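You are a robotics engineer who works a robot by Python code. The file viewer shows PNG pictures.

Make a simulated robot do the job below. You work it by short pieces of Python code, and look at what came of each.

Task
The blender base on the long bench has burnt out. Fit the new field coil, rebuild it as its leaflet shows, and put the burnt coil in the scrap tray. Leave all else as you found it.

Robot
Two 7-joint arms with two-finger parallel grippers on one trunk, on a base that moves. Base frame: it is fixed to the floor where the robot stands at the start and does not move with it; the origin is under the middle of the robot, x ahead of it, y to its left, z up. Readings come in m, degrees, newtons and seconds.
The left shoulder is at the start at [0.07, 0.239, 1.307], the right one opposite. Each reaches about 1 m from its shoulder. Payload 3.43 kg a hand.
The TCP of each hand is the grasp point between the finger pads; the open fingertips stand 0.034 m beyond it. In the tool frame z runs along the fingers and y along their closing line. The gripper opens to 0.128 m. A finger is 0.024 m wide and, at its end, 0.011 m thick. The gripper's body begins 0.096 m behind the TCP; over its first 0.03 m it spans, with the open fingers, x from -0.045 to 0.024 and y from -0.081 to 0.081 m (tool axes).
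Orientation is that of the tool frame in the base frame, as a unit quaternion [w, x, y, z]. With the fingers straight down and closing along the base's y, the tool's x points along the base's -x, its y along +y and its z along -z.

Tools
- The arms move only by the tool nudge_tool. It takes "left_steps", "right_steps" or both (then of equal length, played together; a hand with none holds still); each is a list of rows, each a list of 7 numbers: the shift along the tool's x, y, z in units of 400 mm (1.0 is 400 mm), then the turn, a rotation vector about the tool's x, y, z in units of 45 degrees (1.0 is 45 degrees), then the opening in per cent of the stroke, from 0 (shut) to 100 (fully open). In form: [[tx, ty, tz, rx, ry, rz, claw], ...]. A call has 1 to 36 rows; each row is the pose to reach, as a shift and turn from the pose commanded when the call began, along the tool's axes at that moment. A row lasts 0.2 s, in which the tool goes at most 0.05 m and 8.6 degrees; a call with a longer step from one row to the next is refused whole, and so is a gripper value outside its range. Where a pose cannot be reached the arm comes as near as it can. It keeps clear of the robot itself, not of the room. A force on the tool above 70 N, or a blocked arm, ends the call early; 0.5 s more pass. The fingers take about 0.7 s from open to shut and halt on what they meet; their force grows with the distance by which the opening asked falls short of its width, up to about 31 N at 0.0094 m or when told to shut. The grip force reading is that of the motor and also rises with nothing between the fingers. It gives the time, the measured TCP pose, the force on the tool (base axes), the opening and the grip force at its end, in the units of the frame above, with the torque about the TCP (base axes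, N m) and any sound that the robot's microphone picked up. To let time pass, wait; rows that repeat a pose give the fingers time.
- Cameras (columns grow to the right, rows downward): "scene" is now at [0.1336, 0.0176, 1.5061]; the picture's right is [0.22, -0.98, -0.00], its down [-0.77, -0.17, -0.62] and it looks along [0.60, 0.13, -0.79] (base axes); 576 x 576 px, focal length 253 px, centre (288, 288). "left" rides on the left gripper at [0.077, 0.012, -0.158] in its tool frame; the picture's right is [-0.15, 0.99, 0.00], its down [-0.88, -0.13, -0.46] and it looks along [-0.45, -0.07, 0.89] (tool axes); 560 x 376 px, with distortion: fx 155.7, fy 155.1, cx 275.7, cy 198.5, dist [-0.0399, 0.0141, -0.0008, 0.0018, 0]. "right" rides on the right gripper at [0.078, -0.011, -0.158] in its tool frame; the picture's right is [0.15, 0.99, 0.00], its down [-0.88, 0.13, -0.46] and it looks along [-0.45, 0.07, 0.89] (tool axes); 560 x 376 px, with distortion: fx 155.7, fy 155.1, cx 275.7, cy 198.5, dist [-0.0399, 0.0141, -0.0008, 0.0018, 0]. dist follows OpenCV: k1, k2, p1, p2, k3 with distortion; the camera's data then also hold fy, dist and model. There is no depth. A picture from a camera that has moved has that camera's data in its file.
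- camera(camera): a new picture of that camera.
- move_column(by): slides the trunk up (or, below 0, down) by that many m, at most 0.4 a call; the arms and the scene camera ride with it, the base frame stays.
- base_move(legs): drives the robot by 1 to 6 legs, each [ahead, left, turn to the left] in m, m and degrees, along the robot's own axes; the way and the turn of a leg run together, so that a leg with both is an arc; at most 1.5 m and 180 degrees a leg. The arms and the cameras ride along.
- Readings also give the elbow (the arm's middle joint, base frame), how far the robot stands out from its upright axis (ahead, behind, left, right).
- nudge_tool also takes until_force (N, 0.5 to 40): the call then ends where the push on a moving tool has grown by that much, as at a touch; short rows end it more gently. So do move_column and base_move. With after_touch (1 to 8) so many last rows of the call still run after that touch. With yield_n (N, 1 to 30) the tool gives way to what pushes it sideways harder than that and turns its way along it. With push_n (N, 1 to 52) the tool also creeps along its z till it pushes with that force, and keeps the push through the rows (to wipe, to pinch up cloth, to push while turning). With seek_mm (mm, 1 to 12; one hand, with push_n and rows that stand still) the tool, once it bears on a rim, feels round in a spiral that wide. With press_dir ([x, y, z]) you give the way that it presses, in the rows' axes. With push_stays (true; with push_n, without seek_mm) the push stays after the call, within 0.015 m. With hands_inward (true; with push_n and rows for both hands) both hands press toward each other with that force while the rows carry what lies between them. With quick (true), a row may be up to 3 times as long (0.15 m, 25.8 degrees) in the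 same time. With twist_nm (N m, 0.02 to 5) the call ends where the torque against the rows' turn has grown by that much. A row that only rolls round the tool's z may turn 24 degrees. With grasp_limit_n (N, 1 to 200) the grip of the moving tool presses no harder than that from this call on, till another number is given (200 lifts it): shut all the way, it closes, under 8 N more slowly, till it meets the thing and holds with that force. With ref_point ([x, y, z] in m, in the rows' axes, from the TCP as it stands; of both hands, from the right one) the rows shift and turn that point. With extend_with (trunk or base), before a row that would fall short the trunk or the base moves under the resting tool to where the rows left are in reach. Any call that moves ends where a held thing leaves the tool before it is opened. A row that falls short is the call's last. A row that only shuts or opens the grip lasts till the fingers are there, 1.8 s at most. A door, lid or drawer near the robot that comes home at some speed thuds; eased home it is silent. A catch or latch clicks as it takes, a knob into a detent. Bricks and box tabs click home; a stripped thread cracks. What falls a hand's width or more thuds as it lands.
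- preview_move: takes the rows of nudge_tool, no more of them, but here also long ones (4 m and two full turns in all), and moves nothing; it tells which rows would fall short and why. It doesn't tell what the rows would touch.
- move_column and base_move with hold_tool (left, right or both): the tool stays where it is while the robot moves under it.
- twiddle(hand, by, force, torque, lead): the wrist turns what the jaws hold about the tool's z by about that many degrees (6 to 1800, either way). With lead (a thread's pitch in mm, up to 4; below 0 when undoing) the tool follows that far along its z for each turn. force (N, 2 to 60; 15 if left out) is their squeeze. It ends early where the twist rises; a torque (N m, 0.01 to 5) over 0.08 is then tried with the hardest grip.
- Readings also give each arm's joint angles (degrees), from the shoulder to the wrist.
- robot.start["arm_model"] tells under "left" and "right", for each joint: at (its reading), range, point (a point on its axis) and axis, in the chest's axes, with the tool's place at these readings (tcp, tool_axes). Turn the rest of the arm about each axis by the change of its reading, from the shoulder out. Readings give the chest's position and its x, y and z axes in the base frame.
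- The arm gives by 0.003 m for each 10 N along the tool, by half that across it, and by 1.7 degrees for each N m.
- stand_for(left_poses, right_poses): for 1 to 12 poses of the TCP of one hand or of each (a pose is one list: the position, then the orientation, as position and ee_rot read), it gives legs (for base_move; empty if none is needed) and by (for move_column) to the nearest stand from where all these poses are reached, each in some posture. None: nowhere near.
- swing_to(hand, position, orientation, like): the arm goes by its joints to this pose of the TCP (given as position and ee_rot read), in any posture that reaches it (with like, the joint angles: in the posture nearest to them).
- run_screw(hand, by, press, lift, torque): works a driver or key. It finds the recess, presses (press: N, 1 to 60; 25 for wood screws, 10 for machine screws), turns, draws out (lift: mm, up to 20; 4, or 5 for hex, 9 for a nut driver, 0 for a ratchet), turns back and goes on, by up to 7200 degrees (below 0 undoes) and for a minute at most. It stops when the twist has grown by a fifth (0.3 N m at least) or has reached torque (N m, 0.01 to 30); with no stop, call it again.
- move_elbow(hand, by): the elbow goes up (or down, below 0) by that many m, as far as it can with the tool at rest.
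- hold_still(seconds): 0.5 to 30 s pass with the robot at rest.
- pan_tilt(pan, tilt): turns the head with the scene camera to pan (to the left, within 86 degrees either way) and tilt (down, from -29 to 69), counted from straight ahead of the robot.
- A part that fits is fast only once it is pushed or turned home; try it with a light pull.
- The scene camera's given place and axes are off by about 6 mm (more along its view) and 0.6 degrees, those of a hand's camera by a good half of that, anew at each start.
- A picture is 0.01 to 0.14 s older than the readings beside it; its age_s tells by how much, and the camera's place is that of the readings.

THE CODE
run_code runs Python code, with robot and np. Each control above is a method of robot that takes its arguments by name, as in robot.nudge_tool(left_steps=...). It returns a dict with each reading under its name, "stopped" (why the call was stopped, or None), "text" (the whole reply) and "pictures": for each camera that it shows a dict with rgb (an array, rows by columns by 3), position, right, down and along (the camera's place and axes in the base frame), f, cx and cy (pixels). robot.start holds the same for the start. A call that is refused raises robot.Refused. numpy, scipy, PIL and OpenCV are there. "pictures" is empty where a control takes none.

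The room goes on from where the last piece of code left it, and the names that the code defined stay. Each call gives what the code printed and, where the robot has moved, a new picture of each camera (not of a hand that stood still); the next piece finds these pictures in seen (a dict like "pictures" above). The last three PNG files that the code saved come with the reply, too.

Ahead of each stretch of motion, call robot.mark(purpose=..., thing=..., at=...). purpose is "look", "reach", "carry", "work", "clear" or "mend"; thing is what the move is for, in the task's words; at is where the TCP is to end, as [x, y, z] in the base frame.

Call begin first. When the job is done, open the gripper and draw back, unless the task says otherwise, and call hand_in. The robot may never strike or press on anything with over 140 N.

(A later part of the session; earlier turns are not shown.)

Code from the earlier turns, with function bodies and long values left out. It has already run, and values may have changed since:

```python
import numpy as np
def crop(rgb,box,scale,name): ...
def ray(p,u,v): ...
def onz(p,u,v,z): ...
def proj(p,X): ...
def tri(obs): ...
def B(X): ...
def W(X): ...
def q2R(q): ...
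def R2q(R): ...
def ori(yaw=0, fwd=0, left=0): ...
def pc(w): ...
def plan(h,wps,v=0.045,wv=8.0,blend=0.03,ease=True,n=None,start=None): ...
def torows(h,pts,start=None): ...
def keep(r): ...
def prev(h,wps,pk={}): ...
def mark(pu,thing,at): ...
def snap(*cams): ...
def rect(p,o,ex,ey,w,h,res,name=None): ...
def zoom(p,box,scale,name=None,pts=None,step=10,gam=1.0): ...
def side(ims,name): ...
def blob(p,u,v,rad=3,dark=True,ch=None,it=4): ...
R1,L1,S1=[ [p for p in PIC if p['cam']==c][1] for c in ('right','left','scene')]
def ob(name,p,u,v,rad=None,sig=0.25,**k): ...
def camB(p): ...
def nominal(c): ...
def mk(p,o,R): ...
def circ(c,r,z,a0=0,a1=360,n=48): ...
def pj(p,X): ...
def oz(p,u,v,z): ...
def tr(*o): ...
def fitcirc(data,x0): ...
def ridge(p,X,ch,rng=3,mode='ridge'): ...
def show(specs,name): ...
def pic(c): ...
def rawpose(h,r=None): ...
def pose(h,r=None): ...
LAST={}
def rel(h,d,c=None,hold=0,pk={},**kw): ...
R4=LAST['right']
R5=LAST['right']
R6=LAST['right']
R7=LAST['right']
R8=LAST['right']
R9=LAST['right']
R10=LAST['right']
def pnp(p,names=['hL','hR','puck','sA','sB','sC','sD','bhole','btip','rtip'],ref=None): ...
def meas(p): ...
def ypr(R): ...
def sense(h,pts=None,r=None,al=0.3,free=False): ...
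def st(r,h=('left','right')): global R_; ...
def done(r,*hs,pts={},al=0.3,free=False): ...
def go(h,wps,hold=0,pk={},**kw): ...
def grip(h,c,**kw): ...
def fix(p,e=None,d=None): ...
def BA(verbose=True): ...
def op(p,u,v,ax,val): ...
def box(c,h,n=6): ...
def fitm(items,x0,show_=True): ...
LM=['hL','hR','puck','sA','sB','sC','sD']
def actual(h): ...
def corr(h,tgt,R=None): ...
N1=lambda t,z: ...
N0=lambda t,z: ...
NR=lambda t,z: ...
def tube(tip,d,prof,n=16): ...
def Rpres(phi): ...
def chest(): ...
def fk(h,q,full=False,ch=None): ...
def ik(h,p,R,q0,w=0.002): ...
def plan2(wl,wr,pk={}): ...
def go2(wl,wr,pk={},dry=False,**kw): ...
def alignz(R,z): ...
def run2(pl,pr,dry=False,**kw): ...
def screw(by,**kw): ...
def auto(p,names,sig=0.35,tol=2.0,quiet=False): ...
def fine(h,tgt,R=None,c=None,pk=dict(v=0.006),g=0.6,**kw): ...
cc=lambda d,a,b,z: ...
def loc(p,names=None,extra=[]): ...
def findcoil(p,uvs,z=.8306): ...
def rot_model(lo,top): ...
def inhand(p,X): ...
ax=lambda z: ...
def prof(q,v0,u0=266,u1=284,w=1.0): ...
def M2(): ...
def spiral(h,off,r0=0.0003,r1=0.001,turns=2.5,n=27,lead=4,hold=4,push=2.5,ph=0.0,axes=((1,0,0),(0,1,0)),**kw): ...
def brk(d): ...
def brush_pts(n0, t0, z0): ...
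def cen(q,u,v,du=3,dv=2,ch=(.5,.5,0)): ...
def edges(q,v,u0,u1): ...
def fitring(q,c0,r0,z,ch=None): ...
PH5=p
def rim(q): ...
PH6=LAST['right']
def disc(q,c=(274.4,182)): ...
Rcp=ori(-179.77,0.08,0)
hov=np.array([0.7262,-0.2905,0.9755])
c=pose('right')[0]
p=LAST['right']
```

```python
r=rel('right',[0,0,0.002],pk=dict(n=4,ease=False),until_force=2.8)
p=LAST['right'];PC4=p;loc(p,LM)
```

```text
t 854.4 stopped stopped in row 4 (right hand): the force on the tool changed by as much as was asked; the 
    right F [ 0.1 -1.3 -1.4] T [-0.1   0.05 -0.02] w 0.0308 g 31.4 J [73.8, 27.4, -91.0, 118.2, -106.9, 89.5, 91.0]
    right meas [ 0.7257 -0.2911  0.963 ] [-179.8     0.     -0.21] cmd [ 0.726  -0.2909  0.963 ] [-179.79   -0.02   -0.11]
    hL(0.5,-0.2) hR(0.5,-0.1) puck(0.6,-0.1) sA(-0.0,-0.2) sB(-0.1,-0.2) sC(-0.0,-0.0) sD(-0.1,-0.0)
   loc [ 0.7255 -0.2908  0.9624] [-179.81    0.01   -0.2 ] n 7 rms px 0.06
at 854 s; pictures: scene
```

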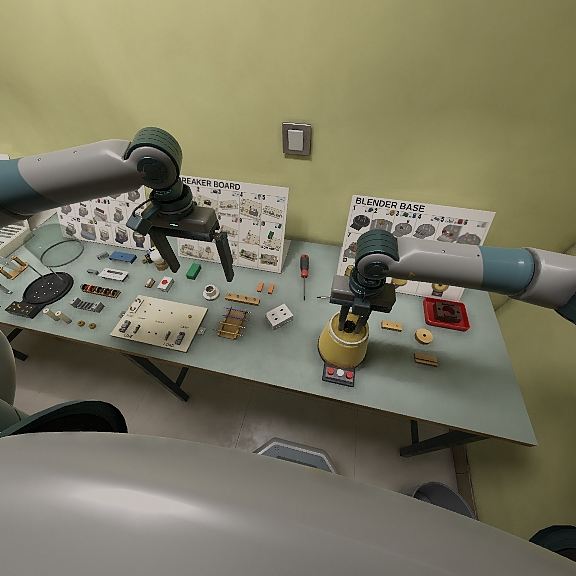

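```python
END=np.array([0.72,-0.50,1.10])
mark('clear','coupler',END)
r=grip('right',pc(0.046))
PC5=LAST['right']
c=pose('right')[0]
r=go('right',[(c+[0,0,0.06],None,None),(END,ori(-180),100)],pk=dict(v=0.035,blend=0.025))
p=LAST['right'];PE=p;loc(p,LM);SE_=pic('scene')
Ss=[(k,v) for k,v in globals().items() if isinstance(v,dict) and v.get('cam')=='scene' and 'rgb' in v]
print([(k,np.round(v['position'],3),np.round(v['along'],2)) for k,v in Ss[:6]],np.round(SE_['position'],3),np.round(SE_['along'],2))
S0_=[v for k,v in Ss if np.linalg.norm(np.array(v['position'])-SE_['position'])<0.02 and np.array(v['along'])@SE_['along']>0.999][0]
show([(S0_,(200,185,550,450),3,None,1.0)],'a.png');show([(SE_,(200,185,550,450),3,None,1.0)],'b.png')
```

```text
t 854.9 stopped 
    right F [-0.  -0.5  0.4] T [0.02 0.02 0.  ] w 0.0461 g 0.1 J [73.9, 27.2, -91.0, 117.9, -106.7, 89.6, 90.8]
    right meas [ 0.7263 -0.2883  0.9623] [-179.81    0.05   -0.23] cmd [ 0.7261 -0.2907  0.9629] [-179.79   -0.02   -0.12]
t 858.5 stopped 
    right F [ 0.3 -1.  -0.5] T [-0.02 -0.01 -0.03] w 0.128 g 0.0 J [83.7, 57.9, -80.1, 128.1, -90.0, 95.2, 70.2]
    right meas [ 0.7206 -0.5     1.0994] [179.87  -0.13   0.44] cmd [ 0.7202 -0.5     1.0998] [179.96  -0.04   0.13]
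    hL(-0.8,-0.1) hR(-0.8,-0.1) puck(-0.6,-0.1) sA(-1.0,-0.2) sB(-1.0,-0.2) sC(-0.8,-0.1) sD(-0.8,-0.1)
   loc [ 0.7206 -0.5013  1.0992] [179.86  -0.13   0.39] n 7 rms px 0.07
[('s', array([0.422, 0.085, 1.523]), array([ 0.38,  0.49, -0.79])), ('S1', array([0.422, 0.085, 1.506]), array([ 0.38,  0.49, -0.79])), ('S2', array([0.422, 0.084, 1.507]), array([ 0.38,  0.49, -0.79])), ('S3', array([0.421, 0.085, 1.506]), array([ 0.38,  0.49, -0.79])), ('S0', array([0.134, 0.018, 1.506]), array([ 0.6 ,  0.13, -0.79])), ('S6', array([0.422, 0.085, 1.506]), array([ 0.38,  0.49, -0.79]))] [0.422 0.084 1.525] [ 0.38  0.49 -0.79]
at 858 s; pictures: scene, right, a.png, b.png
```

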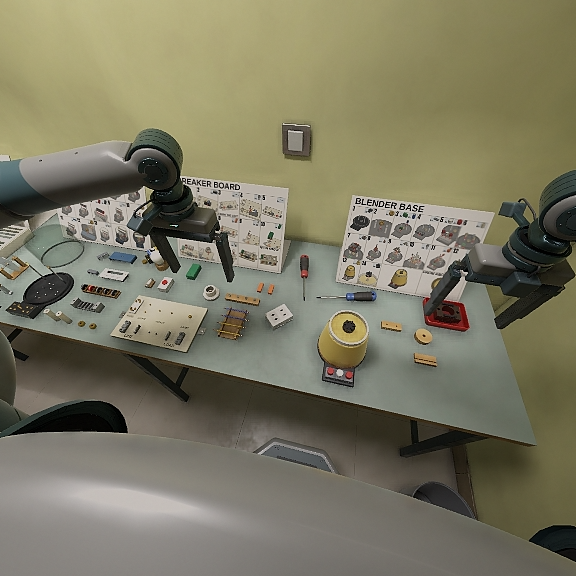

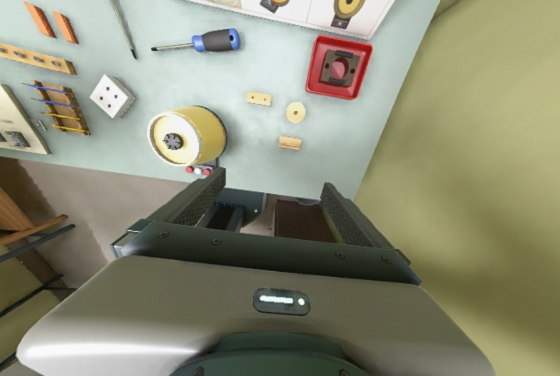

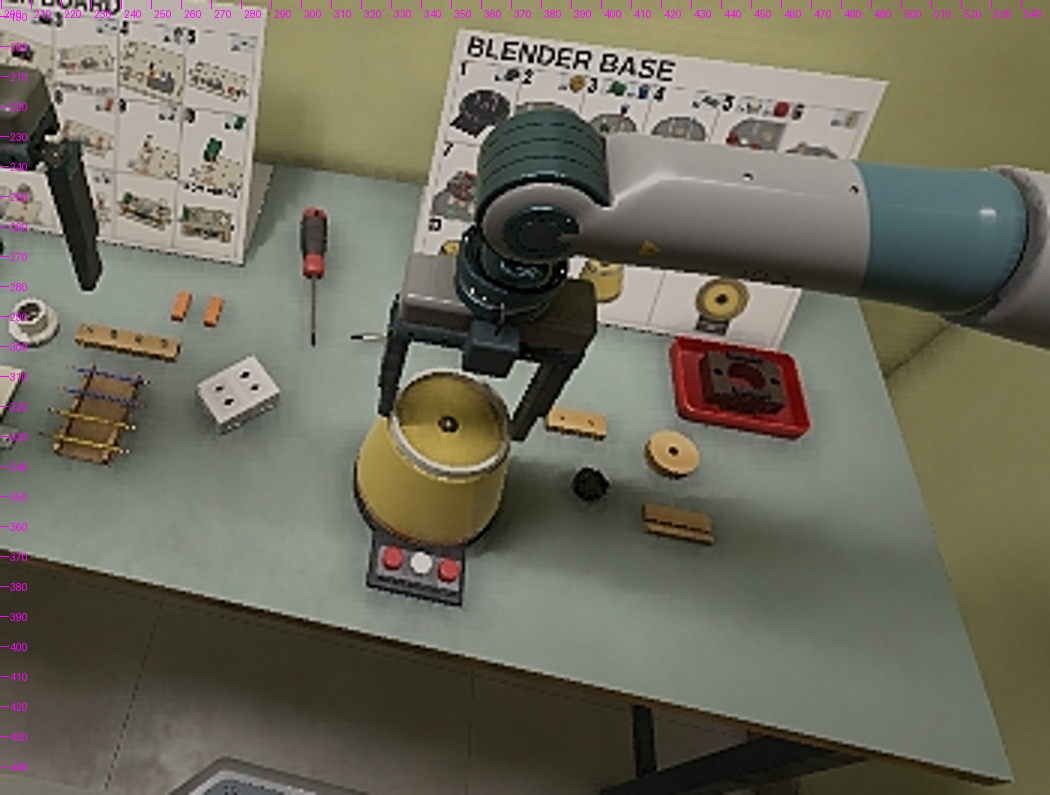

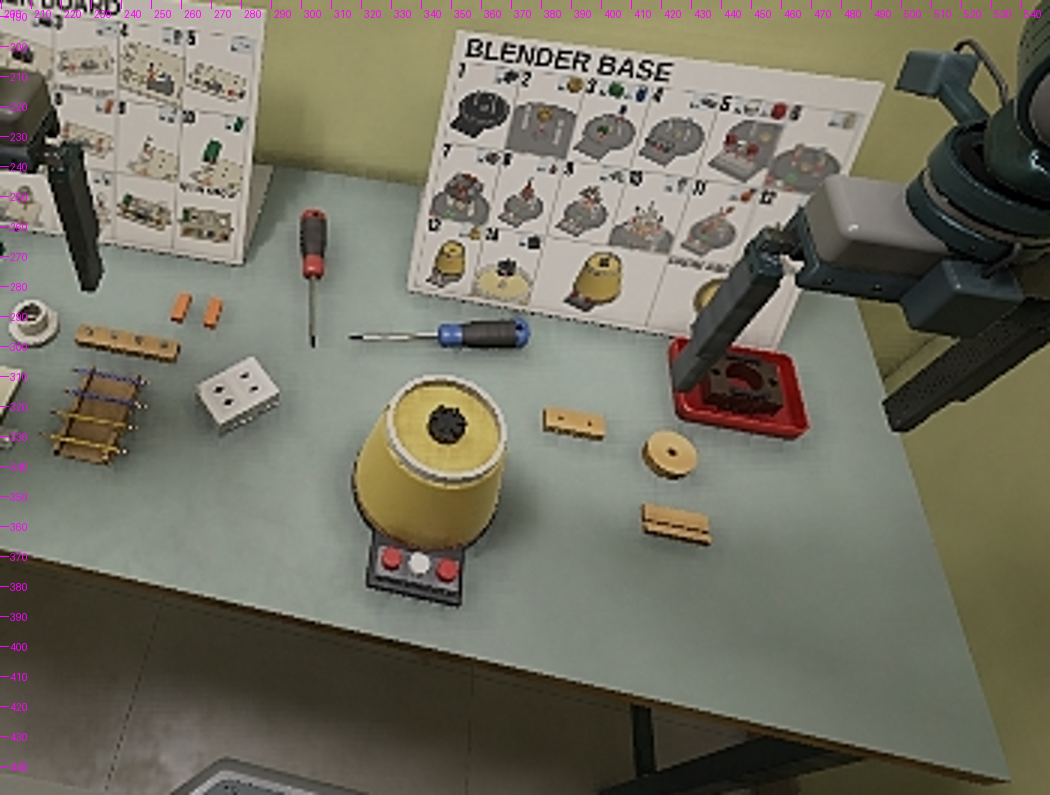

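```python
show([(S1,(200,185,550,450),3,None,1.0)],'a.png')
show([(S1,(0,150,300,400),2,None,1.0),(SE_,(0,150,300,400),2,None,1.0)],'b.png')
show([(R4,(225,110,325,230),5,None,0.8),(PC5,(225,110,325,230),5,None,0.8)],'c.png')
```

```text
at 858 s; pictures: a.png, b.png, c.png
```

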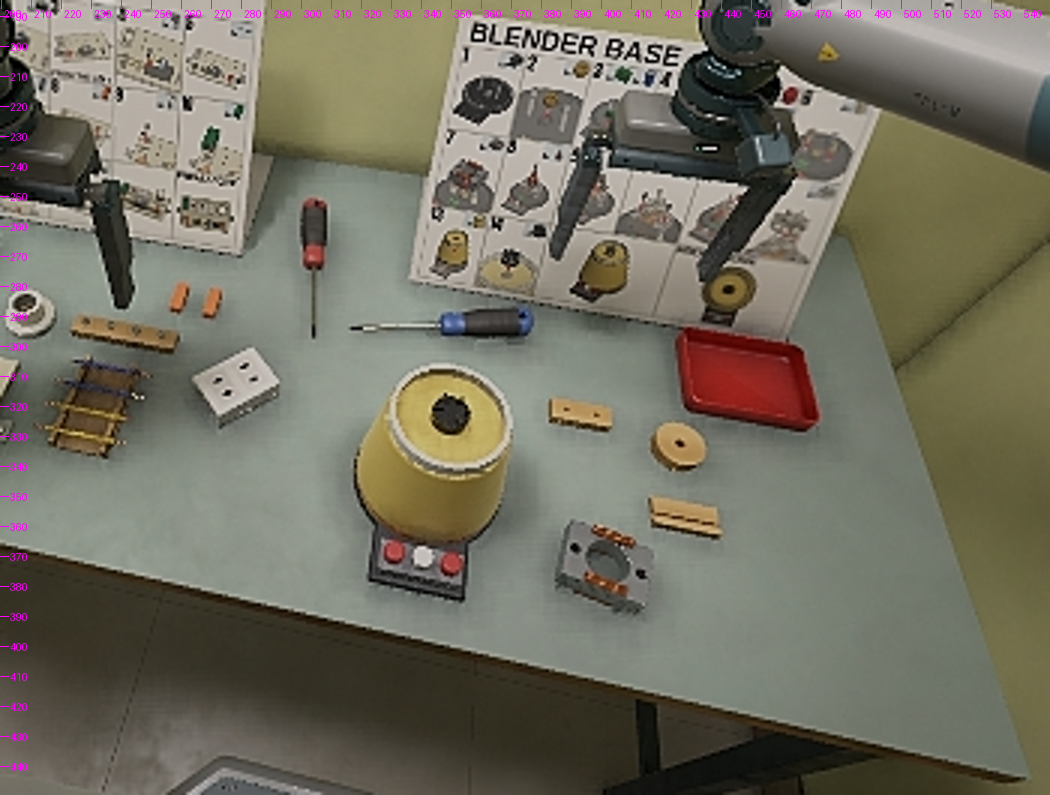

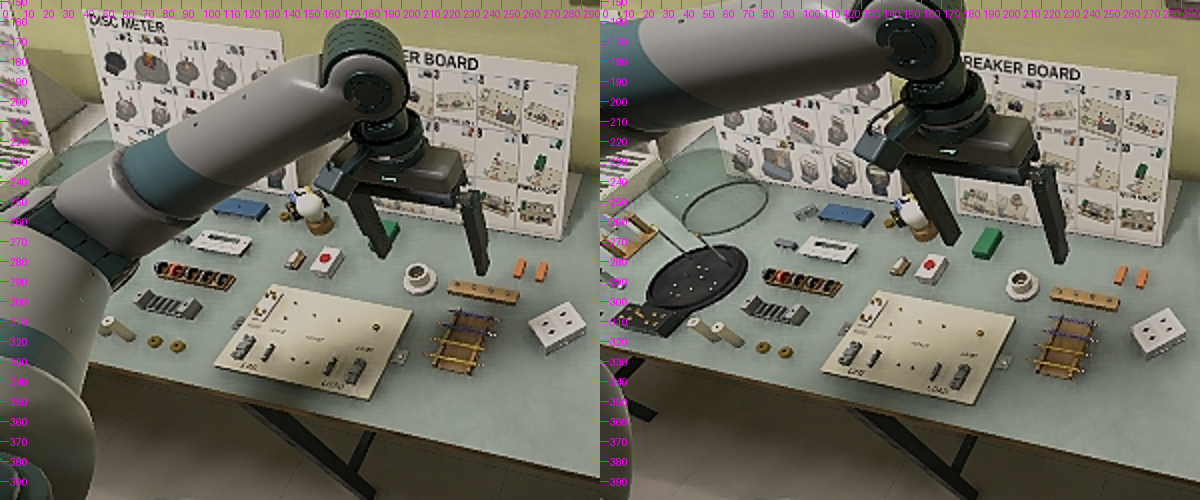

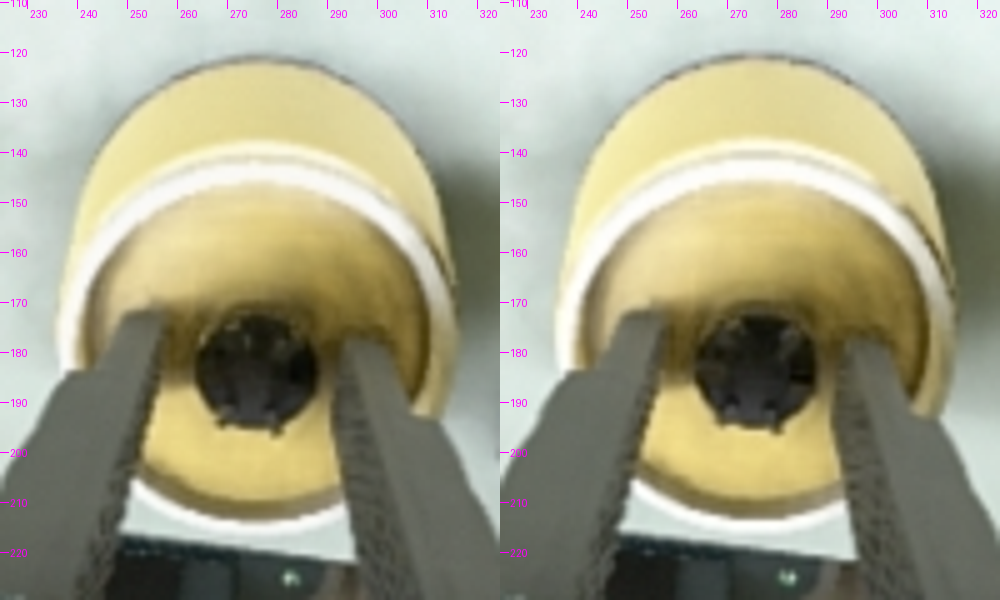

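Request:
hand_in()

```text
Handed in.
```

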